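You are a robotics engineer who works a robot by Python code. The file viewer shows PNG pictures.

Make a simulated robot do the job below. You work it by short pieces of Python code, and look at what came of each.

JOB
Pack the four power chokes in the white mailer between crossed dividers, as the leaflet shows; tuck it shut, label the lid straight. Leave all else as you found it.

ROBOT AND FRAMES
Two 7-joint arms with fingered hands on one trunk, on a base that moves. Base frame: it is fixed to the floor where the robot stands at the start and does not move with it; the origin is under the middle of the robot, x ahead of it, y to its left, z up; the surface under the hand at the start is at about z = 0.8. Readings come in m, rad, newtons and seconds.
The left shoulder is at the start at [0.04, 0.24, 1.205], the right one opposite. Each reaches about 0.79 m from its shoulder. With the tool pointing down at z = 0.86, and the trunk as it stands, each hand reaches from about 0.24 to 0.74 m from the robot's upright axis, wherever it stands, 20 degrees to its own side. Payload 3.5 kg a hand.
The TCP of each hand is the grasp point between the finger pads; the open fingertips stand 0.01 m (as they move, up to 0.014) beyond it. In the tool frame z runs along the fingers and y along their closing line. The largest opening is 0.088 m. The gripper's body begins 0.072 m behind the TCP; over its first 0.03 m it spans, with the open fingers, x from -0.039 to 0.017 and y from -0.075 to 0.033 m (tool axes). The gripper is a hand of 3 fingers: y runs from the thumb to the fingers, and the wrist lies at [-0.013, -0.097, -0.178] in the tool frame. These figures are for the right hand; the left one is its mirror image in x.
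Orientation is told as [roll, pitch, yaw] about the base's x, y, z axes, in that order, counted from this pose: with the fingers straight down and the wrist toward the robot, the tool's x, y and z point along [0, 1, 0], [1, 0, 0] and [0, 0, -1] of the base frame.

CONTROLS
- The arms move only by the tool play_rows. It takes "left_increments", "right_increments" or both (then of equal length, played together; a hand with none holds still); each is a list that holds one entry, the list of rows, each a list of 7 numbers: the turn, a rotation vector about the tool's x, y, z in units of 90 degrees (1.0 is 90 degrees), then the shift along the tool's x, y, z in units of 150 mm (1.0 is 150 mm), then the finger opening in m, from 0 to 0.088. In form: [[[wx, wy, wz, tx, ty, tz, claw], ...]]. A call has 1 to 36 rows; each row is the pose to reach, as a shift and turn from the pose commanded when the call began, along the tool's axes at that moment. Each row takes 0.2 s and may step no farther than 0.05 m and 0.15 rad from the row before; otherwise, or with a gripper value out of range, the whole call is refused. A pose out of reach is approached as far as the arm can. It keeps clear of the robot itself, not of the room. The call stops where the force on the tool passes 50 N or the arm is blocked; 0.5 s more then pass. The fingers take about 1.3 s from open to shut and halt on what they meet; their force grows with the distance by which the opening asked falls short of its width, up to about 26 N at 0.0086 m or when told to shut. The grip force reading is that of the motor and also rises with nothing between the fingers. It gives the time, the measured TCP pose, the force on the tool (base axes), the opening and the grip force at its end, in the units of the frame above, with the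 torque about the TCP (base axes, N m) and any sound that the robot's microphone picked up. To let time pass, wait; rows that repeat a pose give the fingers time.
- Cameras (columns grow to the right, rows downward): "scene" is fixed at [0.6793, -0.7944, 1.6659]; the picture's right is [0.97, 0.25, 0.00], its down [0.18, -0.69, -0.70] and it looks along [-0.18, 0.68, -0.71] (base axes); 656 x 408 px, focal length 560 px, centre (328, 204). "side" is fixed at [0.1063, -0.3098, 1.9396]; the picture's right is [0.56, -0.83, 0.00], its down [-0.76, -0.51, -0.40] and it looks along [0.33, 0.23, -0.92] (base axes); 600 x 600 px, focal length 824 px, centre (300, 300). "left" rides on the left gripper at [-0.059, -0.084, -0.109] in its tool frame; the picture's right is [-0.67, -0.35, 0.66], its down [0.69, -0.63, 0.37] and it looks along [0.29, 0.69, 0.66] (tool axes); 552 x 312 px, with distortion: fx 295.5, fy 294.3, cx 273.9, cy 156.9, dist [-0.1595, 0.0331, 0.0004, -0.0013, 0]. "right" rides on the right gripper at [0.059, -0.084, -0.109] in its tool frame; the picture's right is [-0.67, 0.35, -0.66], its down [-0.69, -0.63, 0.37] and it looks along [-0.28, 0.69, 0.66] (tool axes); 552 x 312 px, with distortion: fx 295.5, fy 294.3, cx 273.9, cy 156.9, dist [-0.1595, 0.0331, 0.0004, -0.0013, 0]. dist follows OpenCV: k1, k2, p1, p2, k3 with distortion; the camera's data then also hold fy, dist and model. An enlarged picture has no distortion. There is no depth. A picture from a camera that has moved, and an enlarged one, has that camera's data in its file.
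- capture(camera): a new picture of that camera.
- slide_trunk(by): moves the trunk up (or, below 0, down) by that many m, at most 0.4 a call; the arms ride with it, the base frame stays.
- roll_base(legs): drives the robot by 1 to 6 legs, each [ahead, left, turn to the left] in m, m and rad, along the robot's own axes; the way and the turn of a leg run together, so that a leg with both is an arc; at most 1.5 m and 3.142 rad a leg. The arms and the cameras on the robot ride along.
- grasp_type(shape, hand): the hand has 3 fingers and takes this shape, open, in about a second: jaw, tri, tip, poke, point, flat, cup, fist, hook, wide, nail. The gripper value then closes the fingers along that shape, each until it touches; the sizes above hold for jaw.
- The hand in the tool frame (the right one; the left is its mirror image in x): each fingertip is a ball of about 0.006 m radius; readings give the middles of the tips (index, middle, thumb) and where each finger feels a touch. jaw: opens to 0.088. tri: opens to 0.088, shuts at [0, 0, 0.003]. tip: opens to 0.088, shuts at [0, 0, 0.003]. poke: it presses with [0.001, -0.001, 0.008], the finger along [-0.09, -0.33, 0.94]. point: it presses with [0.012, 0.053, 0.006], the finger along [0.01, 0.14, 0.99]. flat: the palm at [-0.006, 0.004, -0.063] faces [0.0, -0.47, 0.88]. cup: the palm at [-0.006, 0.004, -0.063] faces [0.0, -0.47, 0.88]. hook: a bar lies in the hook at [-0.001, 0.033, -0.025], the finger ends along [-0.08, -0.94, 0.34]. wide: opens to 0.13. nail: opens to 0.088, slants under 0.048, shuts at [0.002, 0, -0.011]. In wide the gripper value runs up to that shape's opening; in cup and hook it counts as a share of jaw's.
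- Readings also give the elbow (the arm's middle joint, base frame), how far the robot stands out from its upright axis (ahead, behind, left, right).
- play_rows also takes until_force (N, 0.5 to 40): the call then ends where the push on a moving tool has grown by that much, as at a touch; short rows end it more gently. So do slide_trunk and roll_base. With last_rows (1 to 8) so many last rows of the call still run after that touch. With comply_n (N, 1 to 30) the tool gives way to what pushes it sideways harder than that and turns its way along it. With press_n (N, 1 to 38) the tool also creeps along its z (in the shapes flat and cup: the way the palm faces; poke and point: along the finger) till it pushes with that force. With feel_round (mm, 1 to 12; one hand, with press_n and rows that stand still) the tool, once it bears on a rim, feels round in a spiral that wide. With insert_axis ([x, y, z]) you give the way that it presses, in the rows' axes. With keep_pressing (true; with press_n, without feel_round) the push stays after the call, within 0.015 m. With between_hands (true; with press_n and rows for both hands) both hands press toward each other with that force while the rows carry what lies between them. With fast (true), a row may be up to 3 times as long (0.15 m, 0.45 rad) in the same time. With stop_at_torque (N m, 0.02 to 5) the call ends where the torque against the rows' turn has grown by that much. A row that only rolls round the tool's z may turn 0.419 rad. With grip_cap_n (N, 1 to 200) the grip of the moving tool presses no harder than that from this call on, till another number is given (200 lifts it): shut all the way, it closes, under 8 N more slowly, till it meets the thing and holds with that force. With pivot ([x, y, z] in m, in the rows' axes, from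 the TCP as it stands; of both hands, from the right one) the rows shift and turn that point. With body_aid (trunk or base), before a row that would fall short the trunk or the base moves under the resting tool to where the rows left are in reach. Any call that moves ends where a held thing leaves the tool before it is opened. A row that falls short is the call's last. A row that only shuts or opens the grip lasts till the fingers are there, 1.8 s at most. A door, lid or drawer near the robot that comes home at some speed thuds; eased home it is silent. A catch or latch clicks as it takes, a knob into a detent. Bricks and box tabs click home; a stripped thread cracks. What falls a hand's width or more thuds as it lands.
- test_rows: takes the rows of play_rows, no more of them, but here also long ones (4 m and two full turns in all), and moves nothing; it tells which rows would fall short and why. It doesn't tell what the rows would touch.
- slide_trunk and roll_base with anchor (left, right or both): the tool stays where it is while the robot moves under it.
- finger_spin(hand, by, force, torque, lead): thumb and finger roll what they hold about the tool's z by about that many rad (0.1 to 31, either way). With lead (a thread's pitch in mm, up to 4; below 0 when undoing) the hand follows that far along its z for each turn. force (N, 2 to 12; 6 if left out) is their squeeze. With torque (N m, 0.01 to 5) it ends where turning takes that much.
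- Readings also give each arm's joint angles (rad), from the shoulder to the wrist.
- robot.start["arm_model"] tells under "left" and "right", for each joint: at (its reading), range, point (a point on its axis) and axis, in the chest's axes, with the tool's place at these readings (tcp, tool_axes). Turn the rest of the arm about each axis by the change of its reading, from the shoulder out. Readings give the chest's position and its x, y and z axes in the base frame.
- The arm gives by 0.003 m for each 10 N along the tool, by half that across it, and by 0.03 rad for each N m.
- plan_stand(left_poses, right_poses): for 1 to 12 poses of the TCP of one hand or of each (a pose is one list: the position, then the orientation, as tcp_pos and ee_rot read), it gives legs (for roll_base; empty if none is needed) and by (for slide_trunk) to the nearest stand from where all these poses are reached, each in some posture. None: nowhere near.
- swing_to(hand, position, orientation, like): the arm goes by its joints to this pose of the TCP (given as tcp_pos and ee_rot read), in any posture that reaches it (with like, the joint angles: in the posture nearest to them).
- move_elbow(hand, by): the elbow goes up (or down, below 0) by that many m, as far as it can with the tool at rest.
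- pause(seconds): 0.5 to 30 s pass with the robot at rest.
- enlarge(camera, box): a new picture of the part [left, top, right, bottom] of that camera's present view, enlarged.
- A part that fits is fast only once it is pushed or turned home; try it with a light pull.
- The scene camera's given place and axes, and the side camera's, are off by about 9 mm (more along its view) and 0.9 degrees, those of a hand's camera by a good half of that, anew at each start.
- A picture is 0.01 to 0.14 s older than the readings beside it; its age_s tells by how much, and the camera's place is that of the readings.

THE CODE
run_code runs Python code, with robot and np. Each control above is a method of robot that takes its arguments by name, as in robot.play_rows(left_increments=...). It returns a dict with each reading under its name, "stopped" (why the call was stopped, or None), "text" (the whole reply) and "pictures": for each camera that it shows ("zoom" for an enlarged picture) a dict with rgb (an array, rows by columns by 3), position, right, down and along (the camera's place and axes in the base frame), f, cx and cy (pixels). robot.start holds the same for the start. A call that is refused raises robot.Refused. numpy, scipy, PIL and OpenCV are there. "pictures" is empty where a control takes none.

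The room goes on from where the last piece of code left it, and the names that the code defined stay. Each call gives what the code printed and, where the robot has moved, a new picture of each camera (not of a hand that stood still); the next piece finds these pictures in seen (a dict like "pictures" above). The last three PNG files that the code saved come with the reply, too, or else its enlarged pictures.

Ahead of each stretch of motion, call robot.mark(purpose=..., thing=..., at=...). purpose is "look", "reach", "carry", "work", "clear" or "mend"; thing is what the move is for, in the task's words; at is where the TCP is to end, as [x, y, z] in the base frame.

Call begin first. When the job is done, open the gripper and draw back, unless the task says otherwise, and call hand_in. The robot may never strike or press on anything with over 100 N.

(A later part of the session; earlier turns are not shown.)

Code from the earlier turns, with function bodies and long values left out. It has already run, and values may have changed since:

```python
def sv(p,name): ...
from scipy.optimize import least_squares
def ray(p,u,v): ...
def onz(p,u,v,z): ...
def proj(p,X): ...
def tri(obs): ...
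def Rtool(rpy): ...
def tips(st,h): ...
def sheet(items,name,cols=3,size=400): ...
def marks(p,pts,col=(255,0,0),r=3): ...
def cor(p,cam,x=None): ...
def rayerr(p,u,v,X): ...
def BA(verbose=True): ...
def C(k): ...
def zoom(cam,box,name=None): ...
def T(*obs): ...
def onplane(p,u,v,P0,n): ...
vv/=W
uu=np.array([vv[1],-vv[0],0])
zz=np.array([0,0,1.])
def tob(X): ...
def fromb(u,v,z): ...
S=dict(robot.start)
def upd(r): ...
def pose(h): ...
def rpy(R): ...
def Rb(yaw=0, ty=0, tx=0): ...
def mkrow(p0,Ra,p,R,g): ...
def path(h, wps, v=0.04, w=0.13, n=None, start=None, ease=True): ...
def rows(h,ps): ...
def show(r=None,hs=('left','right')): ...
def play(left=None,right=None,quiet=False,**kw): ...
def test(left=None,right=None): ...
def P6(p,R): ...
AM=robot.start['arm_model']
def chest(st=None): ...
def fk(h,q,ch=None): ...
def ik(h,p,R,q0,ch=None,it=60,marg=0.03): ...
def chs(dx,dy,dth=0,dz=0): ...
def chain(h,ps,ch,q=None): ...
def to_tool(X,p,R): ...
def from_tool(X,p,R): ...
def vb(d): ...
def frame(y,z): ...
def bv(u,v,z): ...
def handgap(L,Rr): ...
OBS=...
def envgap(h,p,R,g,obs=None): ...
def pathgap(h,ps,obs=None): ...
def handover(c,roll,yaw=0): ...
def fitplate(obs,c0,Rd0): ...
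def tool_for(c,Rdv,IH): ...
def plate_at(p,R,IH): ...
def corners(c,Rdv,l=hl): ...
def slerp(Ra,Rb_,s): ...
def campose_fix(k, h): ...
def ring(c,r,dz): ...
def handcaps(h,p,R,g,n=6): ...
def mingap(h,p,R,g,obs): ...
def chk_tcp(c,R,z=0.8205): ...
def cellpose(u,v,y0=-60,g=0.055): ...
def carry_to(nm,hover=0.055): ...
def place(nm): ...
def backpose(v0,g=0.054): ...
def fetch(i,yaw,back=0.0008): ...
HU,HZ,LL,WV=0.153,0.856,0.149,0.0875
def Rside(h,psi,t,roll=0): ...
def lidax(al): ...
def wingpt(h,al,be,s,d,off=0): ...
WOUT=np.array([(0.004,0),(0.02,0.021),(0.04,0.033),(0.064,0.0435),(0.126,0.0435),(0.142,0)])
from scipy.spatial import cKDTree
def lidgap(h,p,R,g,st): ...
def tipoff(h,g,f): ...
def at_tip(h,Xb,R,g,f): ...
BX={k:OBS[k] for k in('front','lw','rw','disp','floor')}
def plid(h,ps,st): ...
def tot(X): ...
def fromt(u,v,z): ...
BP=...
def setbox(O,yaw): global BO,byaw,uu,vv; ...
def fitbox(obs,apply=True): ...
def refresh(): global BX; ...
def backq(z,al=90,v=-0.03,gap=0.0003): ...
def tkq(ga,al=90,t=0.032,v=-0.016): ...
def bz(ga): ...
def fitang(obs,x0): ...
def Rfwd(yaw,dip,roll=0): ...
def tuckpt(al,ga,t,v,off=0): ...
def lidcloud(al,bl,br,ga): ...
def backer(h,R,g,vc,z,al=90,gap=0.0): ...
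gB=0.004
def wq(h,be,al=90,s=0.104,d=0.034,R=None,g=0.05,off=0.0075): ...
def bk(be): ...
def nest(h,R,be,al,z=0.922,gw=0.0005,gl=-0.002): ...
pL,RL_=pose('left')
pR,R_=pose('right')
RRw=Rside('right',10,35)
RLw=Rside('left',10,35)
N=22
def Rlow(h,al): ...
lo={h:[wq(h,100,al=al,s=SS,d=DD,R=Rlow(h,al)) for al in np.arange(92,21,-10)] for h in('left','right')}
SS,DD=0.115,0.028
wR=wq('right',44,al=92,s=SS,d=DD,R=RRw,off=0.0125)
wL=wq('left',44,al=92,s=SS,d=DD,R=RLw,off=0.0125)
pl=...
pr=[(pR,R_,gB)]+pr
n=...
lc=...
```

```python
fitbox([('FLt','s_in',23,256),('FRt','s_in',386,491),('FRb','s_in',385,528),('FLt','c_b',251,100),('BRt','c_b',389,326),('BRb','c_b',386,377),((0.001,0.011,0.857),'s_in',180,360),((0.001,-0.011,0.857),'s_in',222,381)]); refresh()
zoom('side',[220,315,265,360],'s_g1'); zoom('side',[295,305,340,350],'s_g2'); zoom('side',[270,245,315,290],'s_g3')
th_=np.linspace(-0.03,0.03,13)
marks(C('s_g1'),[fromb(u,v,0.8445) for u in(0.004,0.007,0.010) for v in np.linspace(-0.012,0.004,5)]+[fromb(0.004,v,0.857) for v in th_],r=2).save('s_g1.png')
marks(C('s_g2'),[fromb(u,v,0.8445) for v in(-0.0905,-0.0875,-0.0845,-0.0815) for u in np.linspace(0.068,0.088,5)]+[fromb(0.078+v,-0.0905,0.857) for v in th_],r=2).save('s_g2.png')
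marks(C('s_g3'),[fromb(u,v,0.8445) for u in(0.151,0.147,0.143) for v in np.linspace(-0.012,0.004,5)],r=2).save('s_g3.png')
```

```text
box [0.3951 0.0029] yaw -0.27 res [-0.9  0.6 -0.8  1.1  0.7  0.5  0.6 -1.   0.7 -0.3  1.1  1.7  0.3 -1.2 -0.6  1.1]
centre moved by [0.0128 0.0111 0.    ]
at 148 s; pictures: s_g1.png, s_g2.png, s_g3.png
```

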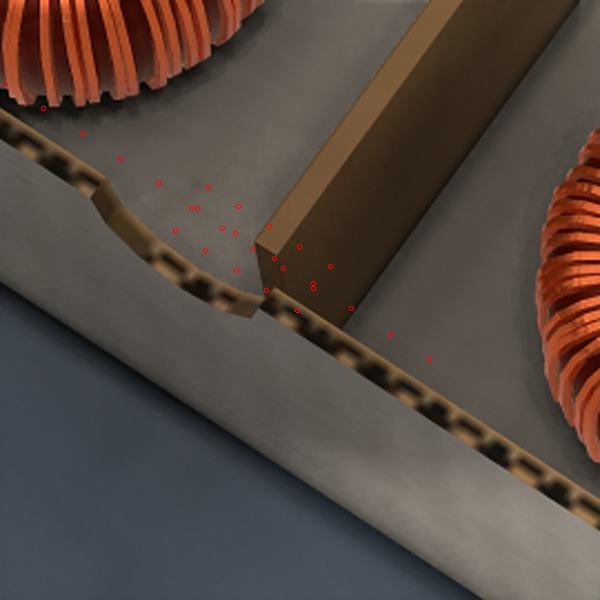

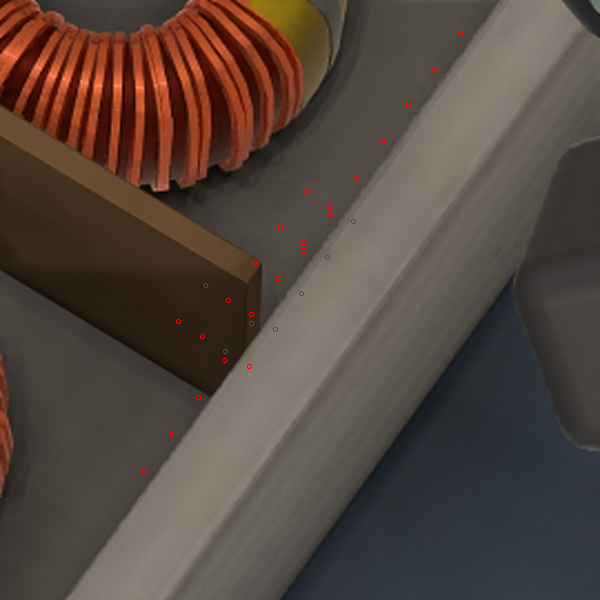

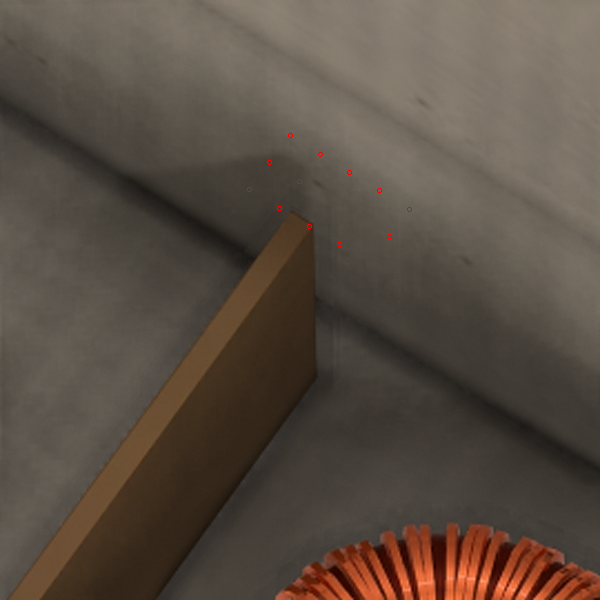

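```python
seq=[(92,50),(91.5,61),(91,72),(89.5,83),(87,93),(83,99),(78,102),(72,102),(66,102),(60,102),(55,102),(55,102),(55,102)]
pl=[wq('left',be,al=al,s=SS,d=DD,R=Rlow('left',al)) for al,be in seq]
pr=[wq('right',be,al=al,s=SS,d=DD,R=Rlow('right',al)) for al,be in seq]
t=test(left=pl,right=pr)
robot.mark(purpose='work',thing='mailer lid and its wings',at=[float(a) for a in wq('right',100,al=25,s=SS,d=DD,R=Rlow('right',25))[0]])
r=play(left=pl,right=pr)
def look(al,bl,br,ga,cams=('c','s','l')):
    lc=[fromb(*x) for x in(*[wingpt(h,al,b,s,0.0435) for h,b in(('left',bl),('right',br)) for s in(0.064,0.126)],tuckpt(al,0,0,-0.0875),tuckpt(al,0,0,0.0875),tuckpt(al,ga,0.043,0.06),tuckpt(al,ga,0.043,-0.06),BP['FLt'],BP['FRt'],BP['BRt'],BP['FRb'],BP['BLt'])]
    for c in cams:
        cam,box={'c':('scene',[250,130,400,270]),'s':('side',[160,180,380,400]),'l':('left',[120,40,520,312]),'r':('right',[30,40,430,312])}[c]
        zoom(cam,box,c+'_k'); marks(C(c+'_k'),lc).save(c+'_k.png')
look(55,95,95,57,('s','l','r'))
```

```text
every row is in reach
left fingertips at the last pose, as now bent (base frame): [[0.458, 0.091, 0.933], [0.457, 0.099, 0.922], [0.395, 0.083, 0.929]]
right fingertips at the last pose, as now bent (base frame): [[0.458, -0.086, 0.934], [0.457, -0.096, 0.923], [0.397, -0.079, 0.931]]
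stopped: None t 151.2
left box [0.0312 0.0874 0.9315] pos [0.4267 0.0901 0.9315] rpy [-48.5   0.1   9.8] F [-0.4, 0.6, -0.3] w 0.0496 gf 0.1
right box [ 0.0326 -0.0905  0.9337] pos [ 0.4273 -0.0878  0.9337] rpy [ 48.5   0.  -10.7] F [0.7, -0.5, -0.4] w 0.0499 gf 0.1
  | left_mean force: [0.09, -0.16, -0.13]
  | right_mean force: [-0.34, -0.13, -0.22]
  | left joints allow a turn about the tool's z of: [5.585, -0.873]
  | right joints allow a turn about the tool's z of: [0.873, -5.411]
at 151 s; pictures: scene, right, left, side, s_k.png, l_k.png, r_k.png
```

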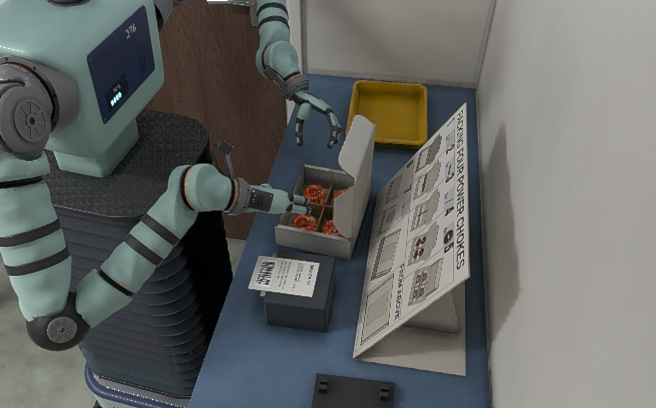

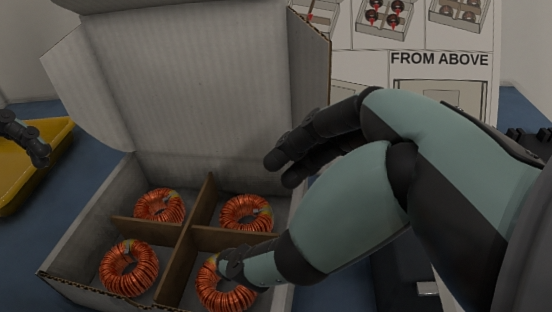

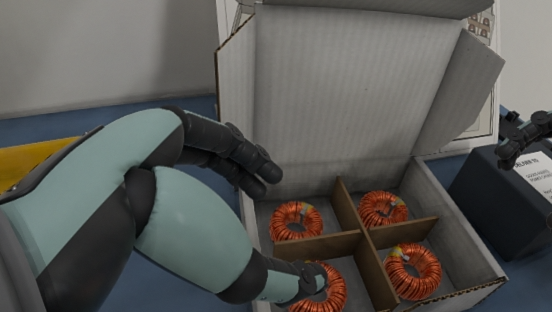

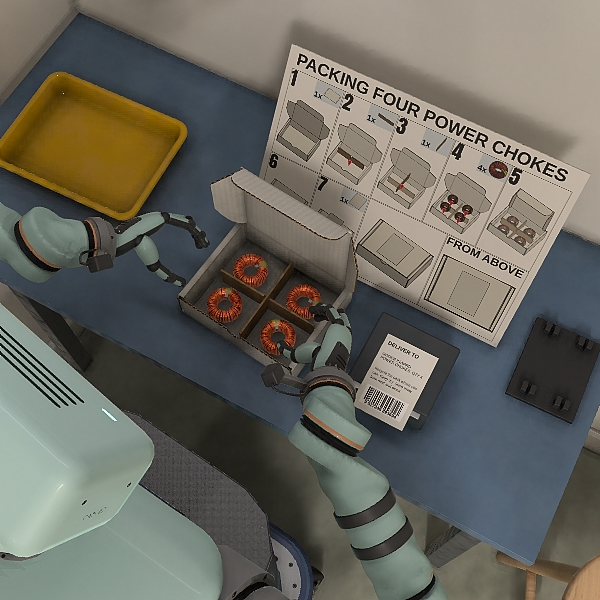

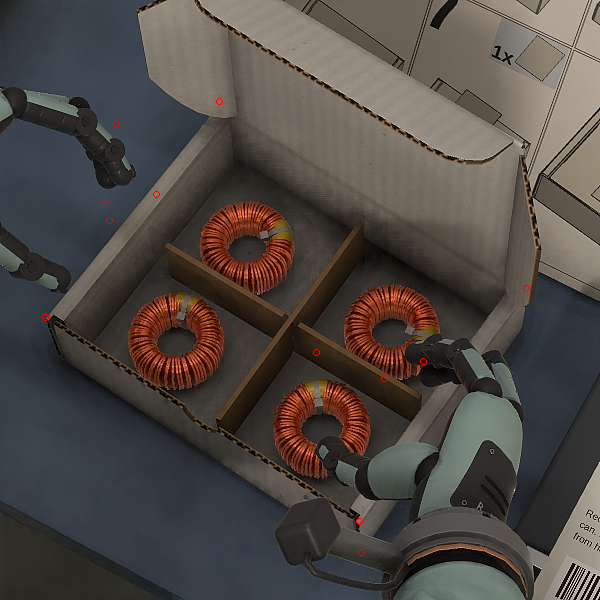

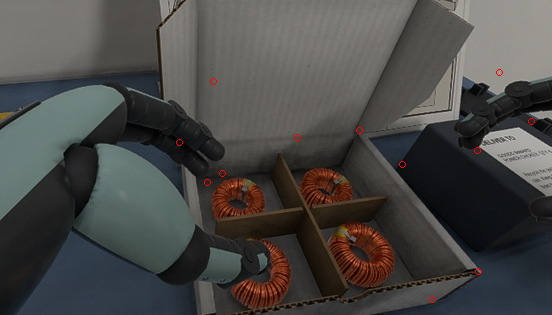

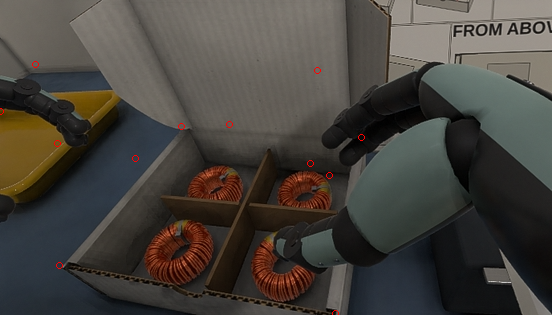

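```python
zoom('side',[190,140,380,330],'s_b1'); zoom('scene',[310,95,410,245],'c_ld')
gS=0.048; DS=gS+0.012
def straddle(h,al,be,tau,st=0.112,d=0.030,sf=0.122,gapl=0.0,offt=0.0075):
    sg=1 if h=='left' else -1; dl,n=lidax(al)
    Tt=wingpt(h,al,be,st,d,offt); off=0.009
    for _ in range(4):
        F0=np.array([HU,0,HZ])+sf*dl-off*n; w=F0-Tt; w[1]=0
        F=F0.copy(); F[1]=Tt[1]-sg*np.sqrt(DS**2-w@w)
        y=(F-Tt)/DS; bis=np.cross(y,dl); bis/=np.linalg.norm(bis)
        if bis@n<0: bis=-bis
        al2=-dl-y*(-dl@y); al2/=np.linalg.norm(al2)
        z=np.cos(np.radians(tau))*bis+np.sin(np.radians(tau))*al2
        R=frame(bv(*y),bv(*z)); p=at_tip(h,Tt,R,gS,'t')
        a,ra=handcaps(h,p,R,gS,n=8); a=tob(a)[:48]; ra=ra[:48]
        k=(np.abs(a[:,1])<0.09)&((a-[HU,0,HZ])@dl<0.152)
        gap=(-(a[k]-[HU,0,HZ])@n-ra[k]-0.0015).min(); off+=gapl-gap
    return p,R,gS
def tauf(al): return np.interp(al,[22,90],[15,50])
for al,be in[(90,48),(90,75),(88,100),(70,100),(50,100),(35,100),(24,95)]:
    a=straddle('left',al,be,tauf(al)); b=straddle('right',al,be,tauf(al))
    print(al,be,tob(a[0]),np.degrees(rpy(a[1])).round(0),lidgap('left',*a,(al,be,be,57)),envgap('right',*b,BX),round(handgap(a,b),3))
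for h in('left','right'):
    for q_,e,elb in chain(h,[straddle(h,al,be,tauf(al))[:2] for al,be in[(90,48),(88,100),(50,100),(24,95)]],chest()): print(h,q_.round(2),round(e,4),tob(elb).round(2))
```

```text
90 48 [0.1512 0.0882 0.9745] [-40. -10. -61.] {'lid': (0.0, 2), 'wl': (-0.6, 8), 'wr': (139.4, 1), 'tuck': (9.0, 1)} {'front': 0.166, 'lw': 0.186, 'rw': 0.105, 'floor': 0.158, 'disp': 0.093} 0.104
90 75 [0.1459 0.081  0.9745] [-40. -10. -50.] {'lid': (0.1, 2), 'wl': (-0.6, 8), 'wr': (135.0, 2), 'tuck': (8.4, 1)} {'front': 0.158, 'lw': 0.183, 'rw': 0.104, 'floor': 0.158, 'disp': 0.098} 0.098
88 100 [0.1397 0.0699 0.9741] [-40. -11. -45.] {'lid': (0.0, 2), 'wl': (-0.6, 8), 'wr': (124.4, 2), 'tuck': (8.3, 1)} {'front': 0.152, 'lw': 0.176, 'rw': 0.103, 'floor': 0.157, 'disp': 0.104} 0.078
70 100 [0.104  0.0699 0.964 ] [-35. -23. -50.] {'lid': (0.0, 2), 'wl': (-0.6, 8), 'wr': (124.6, 2), 'tuck': (10.5, 1)} {'front': 0.118, 'lw': 0.173, 'rw': 0.087, 'floor': 0.141, 'disp': 0.092} 0.078
50 100 [0.0702 0.0698 0.9405] [-26. -35. -60.] {'lid': (0.1, 2), 'wl': (-0.6, 8), 'wr': (124.7, 2), 'tuck': (12.6, 1)} {'front': 0.077, 'lw': 0.162, 'rw': 0.058, 'floor': 0.112, 'disp': 0.068} 0.079
35 100 [0.0513 0.0696 0.916 ] [-17. -41. -71.] {'lid': (0.1, 2), 'wl': (-0.6, 8), 'wr': (124.8, 2), 'tuck': (13.7, 1)} {'front': 0.048, 'lw': 0.15, 'rw': 0.031, 'floor': 0.085, 'disp': 0.047} 0.078
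24 95 [0.0419 0.072  0.8955] [ -8. -43. -81.] {'lid': (0.2, 2), 'wl': (-0.6, 8), 'wr': (128.2, 2), 'tuck': (14.5, 1)} {'front': 0.032, 'lw': 0.143, 'rw': 0.01, 'floor': 0.064, 'disp': 0.027} 0.081
left [ 1.47  0.95 -1.81  1.15 -0.43  1.3   1.69] 0.0 [-0.04  0.32  1.22]
left [ 1.44  1.12 -1.77  1.51 -0.23  0.78  1.92] 0.0 [-0.07  0.36  1.23]
left [ 0.98  1.22 -1.41  1.72 -0.15  0.76  1.22] 0.0 [-0.13  0.41  1.16]
left [ 0.81  1.15 -1.32  1.64 -0.28  0.95  0.8 ] 0.0 [-0.15  0.41  1.12]
right [ 1.13  0.63 -0.99  1.19  2.52 -1.24 -0.13] 0.0 [-0.03 -0.41  1.11]
right [ 1.08  0.76 -1.07  1.53  2.17 -0.74  0.1 ] 0.0 [-0.05 -0.45  1.11]
right [ 0.67  0.73 -0.84  1.76  2.12 -0.63 -0.55] 0.0 [-0.13 -0.48  1.02]
right [ 0.48  0.6  -0.71  1.68  2.25 -0.87 -1.04] 0.0 [-0.17 -0.45  0.98]
at 151 s; pictures: s_b1.png, c_ld.png
```

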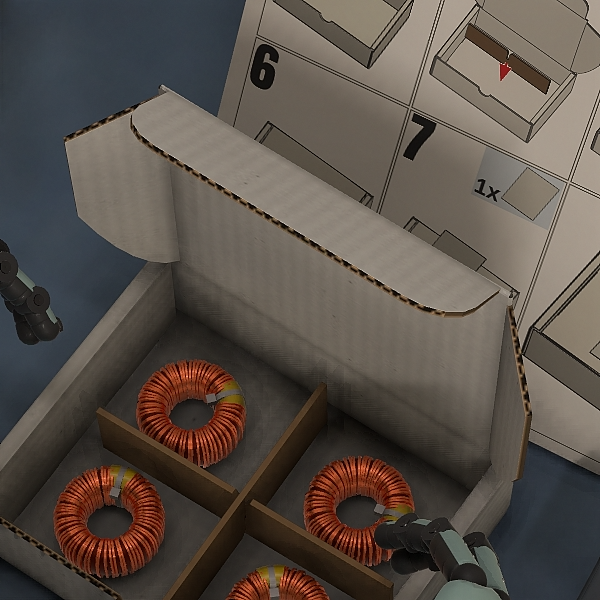

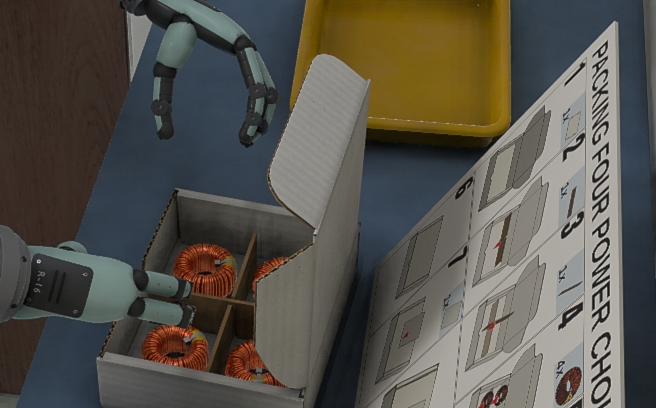

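```python
import inspect
print(BP.keys(), OBS.keys())
for c in ['scene','side']:
    p=robot.capture(camera=c)['pictures'][c]; sv(p,c+'_now.png')
zoom('scene',[230,110,460,290],'c_n0')
```

```text
dict_keys(['FLt', 'FRt', 'FLb', 'FRb', 'BRt', 'BRb', 'BLt']) dict_keys(['front', 'lw', 'rw', 'lid', 'wings', 'floor', 'disp', 'long', 'short'])
at 151 s; pictures: scene_now.png, side_now.png, c_n0.png
```

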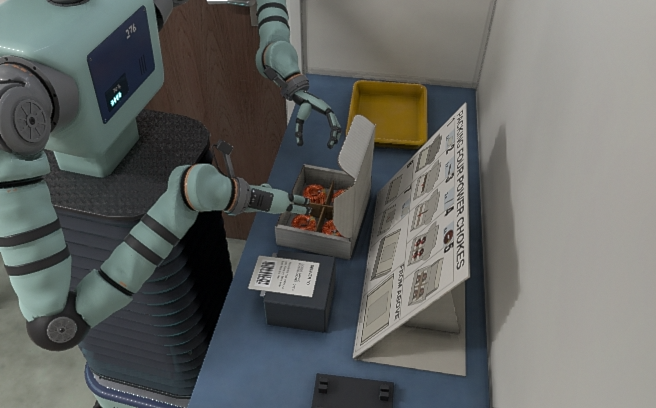

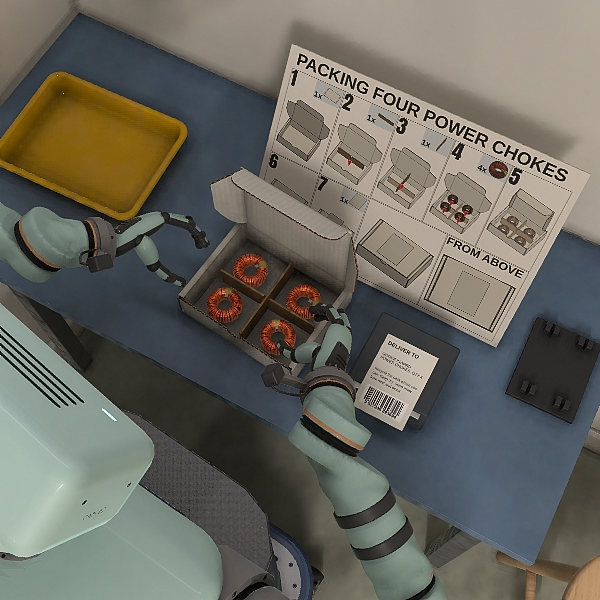

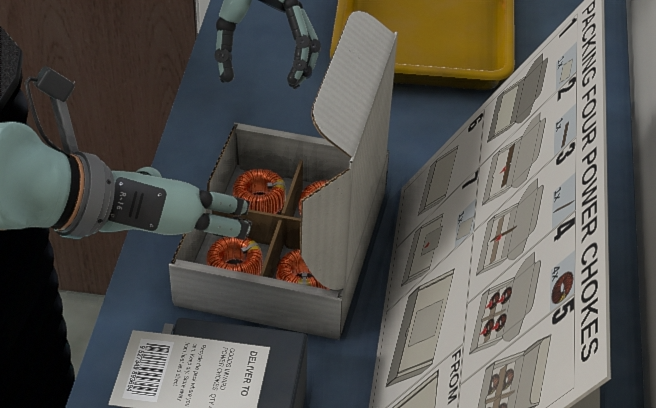

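```python
look(90,50,50,57,cams=('c','s'))
print(DS,gS,WOUT)
for h in('left','right'): print(h,np.round(S[h+'_joint angles'],2),np.array(AM[h]['range']).round(2).tolist())
for al,be in[(90,48),(90,75),(88,100),(70,100),(50,100),(35,100),(24,95)]:
    p,R,g=straddle('left',al,be,tauf(al)); print(al,be,tob(p).round(4),'y',(np.array([uu,vv,zz])@R[:,1]).round(2),'z',(np.array([uu,vv,zz])@R[:,2]).round(2),'wrist',tob(p+R@np.array([0.013,-0.097,-0.178])).round(3))
```

```text
0.06 0.048 [[0.004  0.    ]
 [0.02   0.021 ]
 [0.04   0.033 ]
 [0.064  0.0435]
 [0.126  0.0435]
 [0.142  0.    ]]
left [ 0.59  1.39 -1.14  2.37  0.1  -0.66  2.57] [[-1.15, 2.97], [-0.4, 2.57], [-2.57, 2.57], [0.03, 2.51], [-2.86, 2.86], [-2.86, 2.86], [-3.0, 3.0]]
right [ 0.29  0.54 -0.74  2.3   0.46 -1.29  1.97] [[-1.15, 2.97], [-0.4, 2.57], [-2.57, 2.57], [0.03, 2.51], [-2.86, 2.86], [-2.86, 2.86], [-3.0, 3.0]]
90 48 [0.1512 0.0882 0.9745] y [ 0.48 -0.86  0.17] z [-0.5  -0.43 -0.76] wrist [0.202 0.251 1.085]
90 75 [0.1459 0.081  0.9745] y [ 0.64 -0.75  0.17] z [-0.41 -0.51 -0.76] wrist [0.165 0.251 1.085]
88 100 [0.1397 0.0699 0.9741] y [ 0.69 -0.7   0.19] z [-0.35 -0.55 -0.76] wrist [0.143 0.242 1.082]
70 100 [0.104  0.0699 0.964 ] y [ 0.59 -0.7   0.39] z [-0.23 -0.62 -0.75] wrist [0.097 0.252 1.053]
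50 100 [0.0702 0.0698 0.9405] y [ 0.42 -0.71  0.57] z [-0.12 -0.67 -0.74] wrist [0.063 0.26  1.012]
35 100 [0.0513 0.0696 0.916 ] y [ 0.25 -0.71  0.65] z [-0.06 -0.69 -0.72] wrist [0.05  0.263 0.979]
24 95 [0.0419 0.072  0.8955] y [ 0.12 -0.72  0.68] z [-0.03 -0.69 -0.73] wrist [0.048 0.265 0.957]
at 151 s; pictures: c_k.png, s_k.png
```

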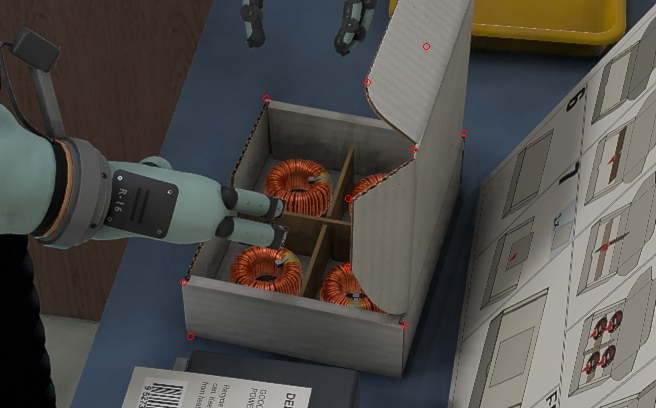

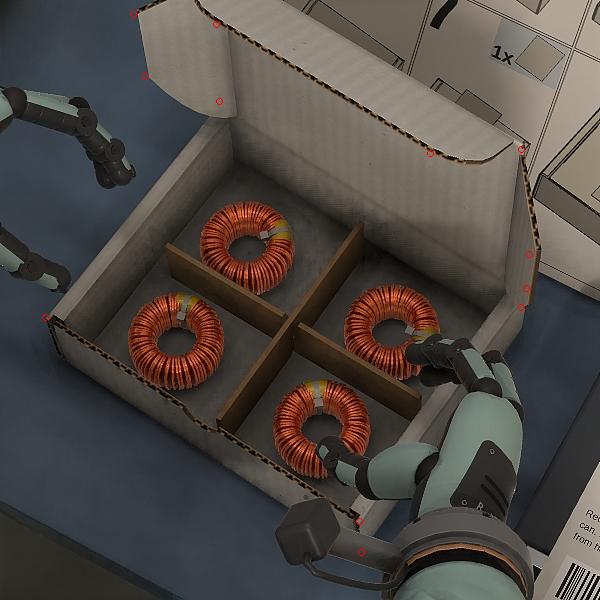

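```python
def mir(h,x): return fromb(x[0],x[1]*(1 if h=='left' else -1),x[2])
def apath(h,P1=(0.085,0.15,0.965),P2=(0.155,0.137,0.985),f1=0.25,f2=0.7):
    R0_=pose(h)[1]; s0=straddle(h,92,42,tauf(90),st=0.114,sf=0.124,gapl=0.006,offt=0.013)
    w=[(mir(h,P1),slerp(R0_,s0[1],f1),0.05),(mir(h,P2),slerp(R0_,s0[1],f2),0.049),s0]
    return path(h,w,v=0.03,w=0.12)
AP={h:apath(h) for h in('left','right')}
for h in AP:
    print(h,len(AP[h]),plid(h,AP[h],(91.5,48,45,57)),pathgap(h,AP[h],BX))
    print([min(x[0] for x in lidgap(h,*q,(91.5,48,45,57)).values()) for q in AP[h]])
print(min(handgap(a,b) for a,b in zip(AP['left'],AP['right'])))
test(left=AP['left'],right=AP['right']);
```

```text
left 14 {'lid': (7.3, 2), 'wl': (8.6, 8), 'wr': (145.1, 1), 'tuck': (14.8, 1)} {'front': 0.073, 'lw': 0.067, 'rw': 0.192, 'floor': 0.12, 'disp': 0.237}
[34.1, 26.6, 23.2, 19.9, 14.3, 15.9, 22.0, 25.5, 25.4, 20.9, 13.6, 9.8, 8.6, 7.3]
right 14 {'lid': (7.3, 2), 'wl': (145.1, 1), 'wr': (7.2, 8), 'tuck': (14.8, 1)} {'front': 0.075, 'lw': 0.192, 'rw': 0.069, 'floor': 0.122, 'disp': 0.06}
[34.4, 26.9, 23.1, 18.7, 12.2, 14.2, 20.7, 24.7, 24.9, 20.6, 13.6, 9.9, 8.7, 7.2]
0.11309839790357865
every row is in reach
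left fingertips at the last pose, as now bent (base frame): [[0.566, 0.067, 0.982], [0.576, 0.069, 0.972], [0.541, 0.122, 0.969]]
right fingertips at the last pose, as now bent (base frame): [[0.565, -0.06, 0.982], [0.576, -0.064, 0.971], [0.539, -0.116, 0.969]]
at 151 s; pictures: scene, side
```

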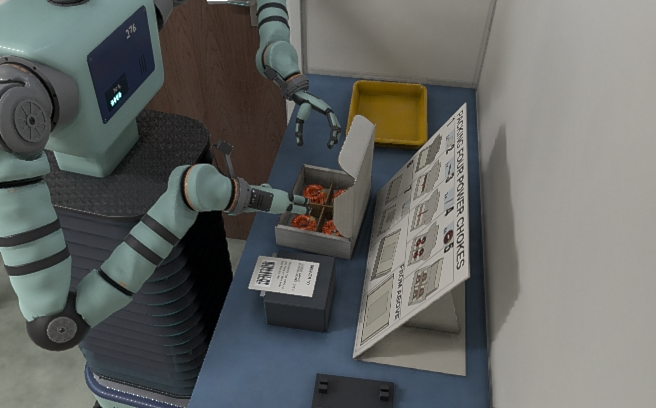

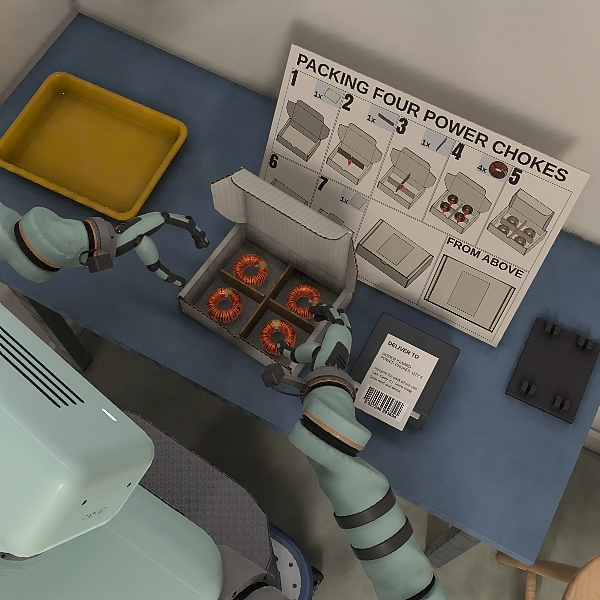

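```python
def leafgap(h,ps):
    cl=np.array([fromt(0.191+0.139*a,v,0.8+0.24*a) for a in np.linspace(0,1,50) for v in np.linspace(-0.315,0.105,70)]); kt=cKDTree(cl)
    o=[]
    for q in ps:
        a,ra=handcaps(h,*q); d=kt.query(a)[0]-ra; o.append((round(d.min(),3),int(d.argmin())//6))
    return min(o)
def arc(h,lst): return [straddle(h,al,be,tauf(al),st=st,sf=st+0.01,gapl=gl) for al,be,st,gl in lst]
L1=[(91,55,0.114,0.003),(90,75,0.114,0.0),(87,95,0.113,0),(80,100,0.110,0),(70,100,0.109,0),(55,100,0.109,0)]
L2=[(45,100,0.110,0),(35,100,0.111,0),(24,95,0.112,0)]
for h in AP: print(h,leafgap(h,AP[h]),leafgap(h,arc(h,L1)))
test(left=AP['left']+arc('left',L1+L2),right=AP['right']+arc('right',L1+L2));
ch=chest() if not inspect.signature(chest).parameters else None
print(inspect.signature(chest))
```

```text
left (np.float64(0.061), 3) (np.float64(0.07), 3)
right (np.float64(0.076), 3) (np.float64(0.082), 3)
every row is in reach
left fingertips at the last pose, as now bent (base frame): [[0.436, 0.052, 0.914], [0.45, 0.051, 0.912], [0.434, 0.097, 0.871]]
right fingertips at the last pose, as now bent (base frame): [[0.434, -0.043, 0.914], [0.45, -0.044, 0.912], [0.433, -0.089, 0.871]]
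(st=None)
at 151 s; pictures: scene, side
```

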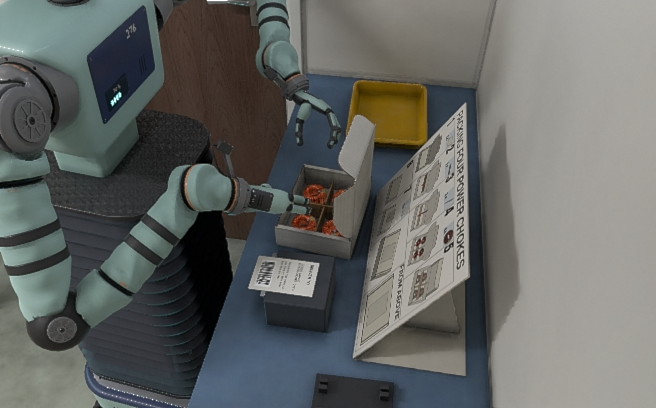

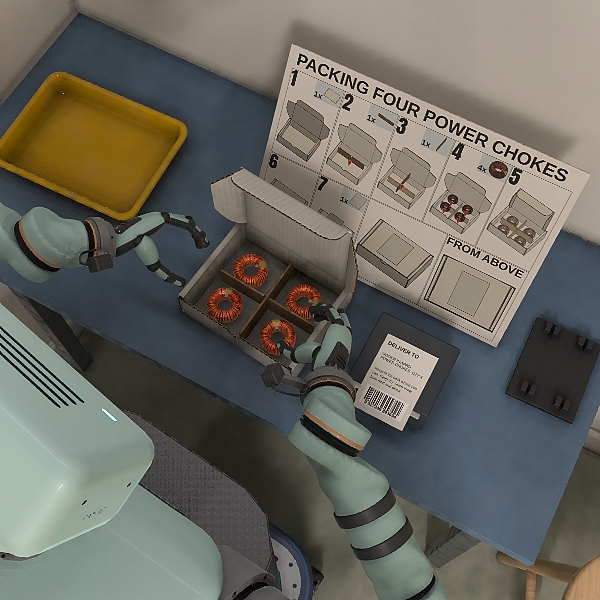

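```python
gS=0.05; DS=0.062
def apath(h,P1=(0.085,0.15,0.965),P2=(0.155,0.137,0.985),f1=0.25,f2=0.7):
    R0_=pose(h)[1]; s0=straddle(h,92,42,tauf(90),st=0.114,sf=0.124,gapl=0.006,offt=0.013)
    w=[(mir(h,P1),slerp(R0_,s0[1],f1),0.05),(mir(h,P2),slerp(R0_,s0[1],f2),0.05),s0]
    return path(h,w,v=0.03,w=0.12)
AP={h:apath(h) for h in('left','right')}
ok=True
for h in AP:
    g=plid(h,AP[h],(91.5,48,45,57)); print(h,len(AP[h]),g); ok&=min(x[0] for x in g.values())>5
if ok:
    robot.mark(purpose='reach',thing='mailer lid and its wings',at=list(map(float,AP['right'][-1][0])))
    play(left=AP['left'],right=AP['right'],grip_cap_n=10)
    look(91,50,48,57,cams=('c','s'))
```

```text
left 14 {'lid': (7.2, 2), 'wl': (8.6, 8), 'wr': (143.0, 1), 'tuck': (14.7, 1)}
right 14 {'lid': (7.2, 2), 'wl': (143.0, 1), 'wr': (7.2, 8), 'tuck': (14.7, 1)}
stopped: None t 154.4
left box [0.1623 0.0912 0.9765] pos [0.5579 0.0933 0.9765] rpy [-41.4  -7.9 -63.1] F [0.5, -0.4, 0.4] w 0.0497 gf 0.0
right box [ 0.1624 -0.0915  0.9751] pos [ 0.5571 -0.0894  0.9751] rpy [41.6 -8.3 62.5] F [0.3, 0.1, -0.3] w 0.0499 gf 0.0
  | left joints allow a turn about the tool's z of: [0.349, -1.047]
  | right joints allow a turn about the tool's z of: [2.443, -0.524]
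at 154 s; pictures: scene, right, left, side, c_k.png, s_k.png
```

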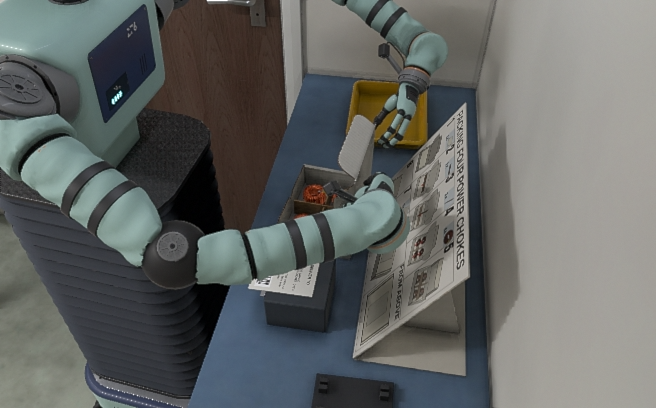

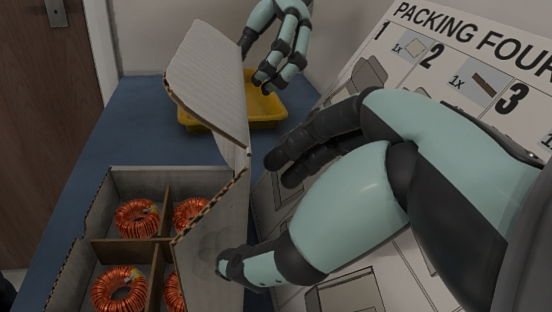

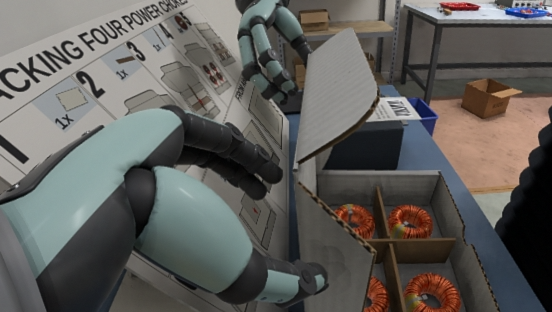

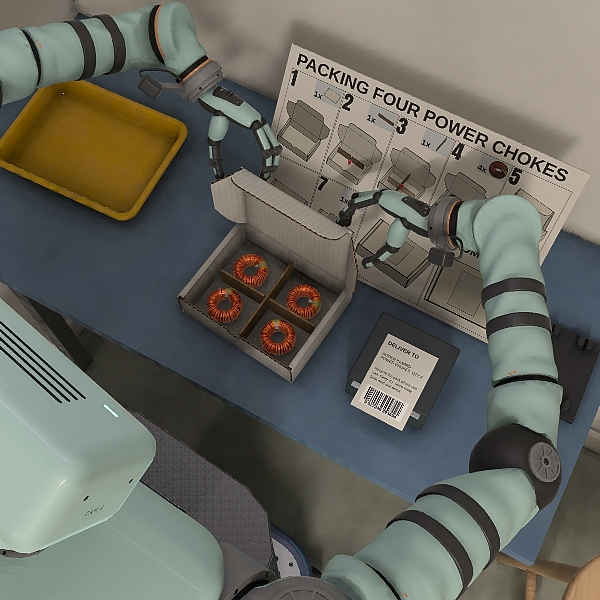

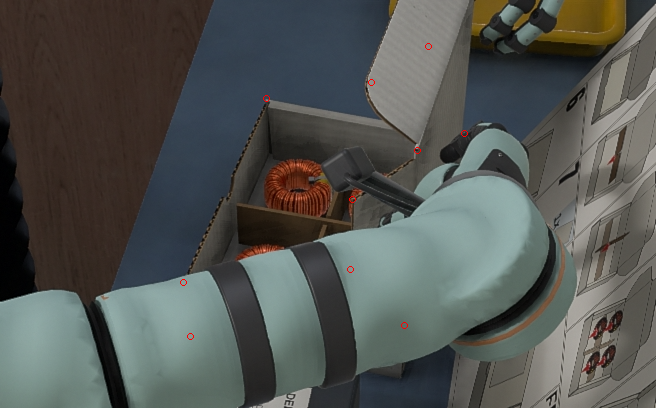

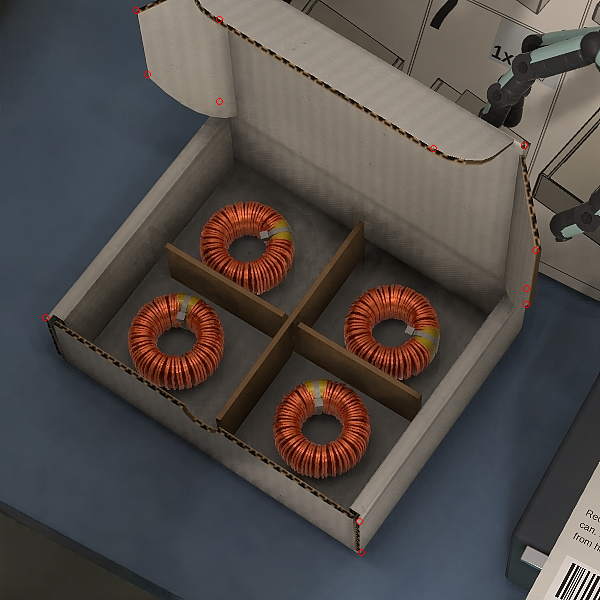

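```python
L1=[(91,55,0.114,0.003),(90,75,0.114,0.0),(87,95,0.113,0),(80,100,0.110,0),(68,100,0.109,0)]
P={h:path(h,arc(h,L1),v=0.009,w=0.07) for h in('left','right')}
n=max(len(P['left']),len(P['right'])); P={h:path(h,arc(h,L1),v=0.009,w=0.07,n=n) for h in('left','right')}
print(n)
robot.mark(purpose='work',thing='fold wings in and lid down',at=list(map(float,P['right'][-1][0])))
play(left=P['left'],right=P['right'])
for h in P: print(h,'cmd',tob(P[h][-1][0]),'tips',tob(tips(S,h)).round(4).tolist())
look(68,97,97,57,cams=('s','l','r'))
```

```text
11
stopped: None t 156.9
left box [0.102  0.0676 0.9606] pos [0.4974 0.07   0.9606] rpy [-33.7 -23.6 -52. ] F [0.7, 2.7, 1.1] w 0.0484 gf 0.1
right box [ 0.1011 -0.0694  0.96  ] pos [ 0.4959 -0.067   0.96  ] rpy [ 33.8 -23.5  52. ] F [-0.1, -3.1, 1.2] w 0.0482 gf 0.1
  | left_touch: [-, -, [-0.0022, -0.0259, 0.0049]]
  | right_touch: [-, -, [0.0014, -0.026, 0.0053]]
  | left joints allow a turn about the tool's z of: [5.411, -1.222]
  | right joints allow a turn about the tool's z of: [0.175, -1.745]
left cmd [0.1015 0.0685 0.9595] tips [[0.1151, 0.0418, 0.9732], [0.1258, 0.0459, 0.9655], [0.084, 0.0891, 0.9463]]
right cmd [ 0.1015 -0.0685  0.9595] tips [[0.1135, -0.0433, 0.9723], [0.1257, -0.0476, 0.9638], [0.0832, -0.0895, 0.9475]]
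at 157 s; pictures: scene, right, left, side, s_k.png, l_k.png, r_k.png
```

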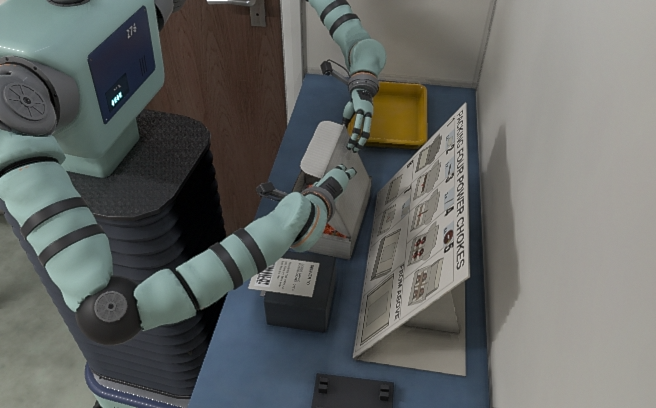

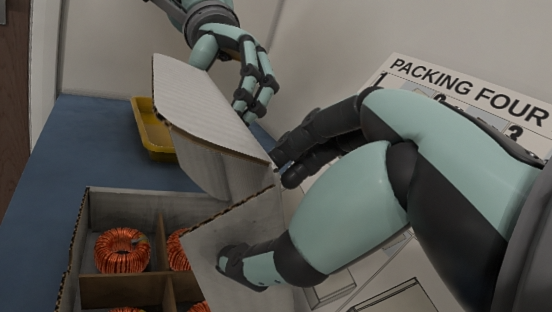

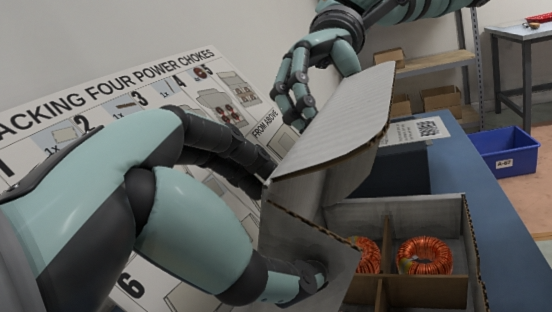

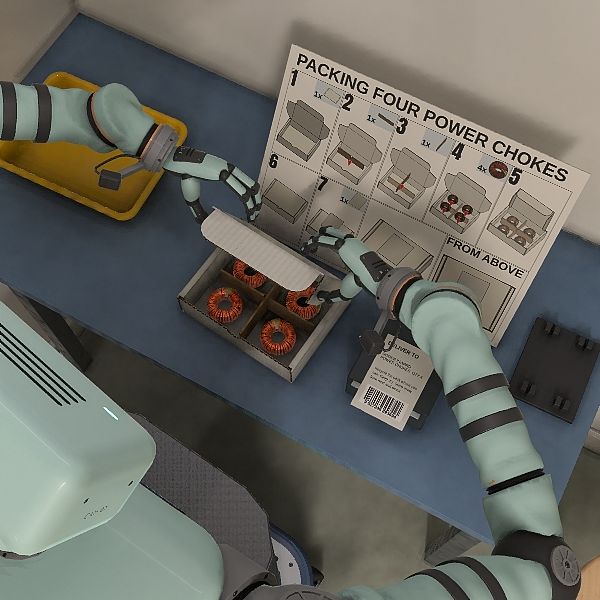

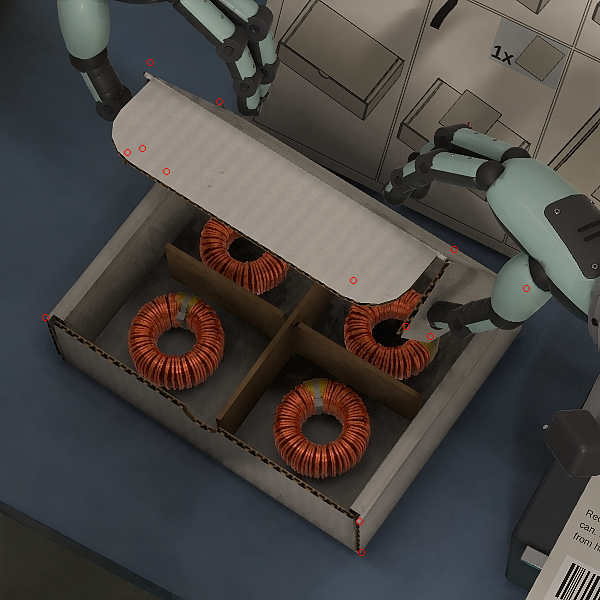

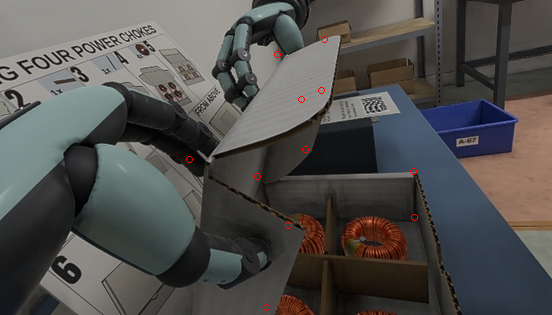

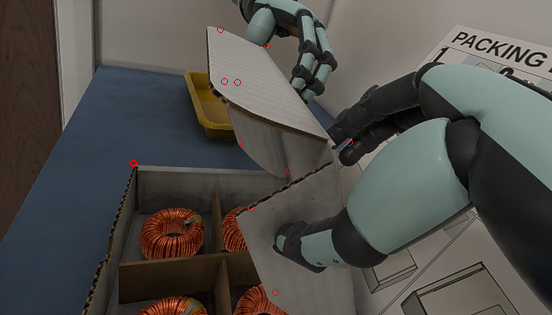

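```python
def fitlid(obs,x0=(65,97,97,57)):
    # obs: (kind,cam,u,v); kinds TL,TR,WL,WR (wing corner s=.126), WL0,WR0 (s=.064), ('K',t,v)
    def pt(k,x):
        if k=='TL': return tuckpt(x[0],0,0,0.0875)
        if k=='TR': return tuckpt(x[0],0,0,-0.0875)
        if k in('WL','WL0'): return wingpt('left',x[0],x[1],0.126 if k=='WL' else 0.064,0.0435)
        if k in('WR','WR0'): return wingpt('right',x[0],x[2],0.126 if k=='WR' else 0.064,0.0435)
        return tuckpt(x[0],x[3],k[1],k[2])
    def res(x):
        o=[]
        for k,c,u,v in obs:
            e,L=rayerr(C(c),u,v,fromb(*pt(k,x))); o+=list(e*L*1000)
        return np.r_[o,1e-3*(x-np.array(x0))]
    s=least_squares(res,np.array(x0,float)); print('al,bl,br,ga',s.x.round(1),'res',s.fun[:-4].round(1)); return s.x
fitlid([('TL','s_k',147,75),('TR','s_k',447,258),('WR','s_k',400,333),('TL','l_k',209,159),('WL','l_k',307,232),('TR','r_k',334,147),('WR','r_k',236,214)])
print(np.round(S['left_joint angles'],2),np.round(S['right_joint angles'],2))
```

```text
al,bl,br,ga [65.4 98.9 98.9 57. ] res [-1.9  0.  -0.1  1.6 -0.8  0.9 -1.8  2.2 -2.3 -0.1  0.   0.   1.1 -0.1]
[ 1.09  1.21 -1.4   1.68 -0.37  0.72  1.73] [ 0.8   0.72 -0.84  1.7   2.   -0.76 -0.09]
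at 157 s; pictures: none, as the robot has not moved
```

```python
print('long divider ends',tob(onz(C('s_k'),168,245,0.8445)).round(4),tob(onz(C('s_k'),419,396,0.8445)).round(4))
L2=[(55,100,0.109,0),(42,99,0.110,0),(34,96,0.111,0),(29,92,0.112,0),(25,90,0.112,0)]
P={h:path(h,arc(h,L2),v=0.011,w=0.07) for h in('left','right')}
n=max(len(P['left']),len(P['right'])); P={h:path(h,arc(h,L2),v=0.011,w=0.07,n=n) for h in('left','right')}
print(n,[pathgap(h,P[h],BX) for h in P])
robot.mark(purpose='work',thing='fold lid down with wings inside',at=list(map(float,P['right'][-1][0])))
play(left=P['left'],right=P['right'])
for h in P: print(h,'cmd',tob(P[h][-1][0]),'tips',tob(tips(S,h)).round(4).tolist())
look(25,90,90,57,cams=('s','l','r'))
```

```text
long divider ends [0.0736 0.0754 0.8445] [ 0.0772 -0.0843  0.8445]
11 [{'front': 0.033, 'lw': 0.012, 'rw': 0.144, 'floor': 0.066, 'disp': 0.2}, {'front': 0.033, 'lw': 0.144, 'rw': 0.012, 'floor': 0.066, 'disp': 0.03}]
stopped: None t 159.5
left box [0.0417 0.075  0.8965] pos [0.4372 0.0777 0.8965] rpy [ -9.  -40.7 -80.9] F [1.0, -0.5, 1.5] w 0.0505 gf 0.1
right box [ 0.0425 -0.072   0.8969] pos [ 0.4373 -0.0693  0.8969] rpy [  8.3 -40.5  80.4] F [0.2, -1.2, 0.2] w 0.0497 gf 0.0
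  | left_touch: [[-0.006, 0.0293, 0.007], -, [-0.002, -0.027, 0.0071]]
  | right_touch: [[0.0068, 0.0278, 0.0068], -, [0.0008, -0.029, 0.0058]]
  | left joints allow a turn about the tool's z of: [6.283, -2.618]
  | right joints allow a turn about the tool's z of: [0.349, -3.665]
left cmd [0.0428 0.073  0.8978] tips [[0.0413, 0.0492, 0.9156], [0.0543, 0.0497, 0.9128], [0.0367, 0.0962, 0.8751]]
right cmd [ 0.0428 -0.073   0.8978] tips [[0.0411, -0.0463, 0.9149], [0.0564, -0.0464, 0.9127], [0.0387, -0.0949, 0.8745]]
at 159 s; pictures: scene, right, left, side, s_k.png, l_k.png, r_k.png
```

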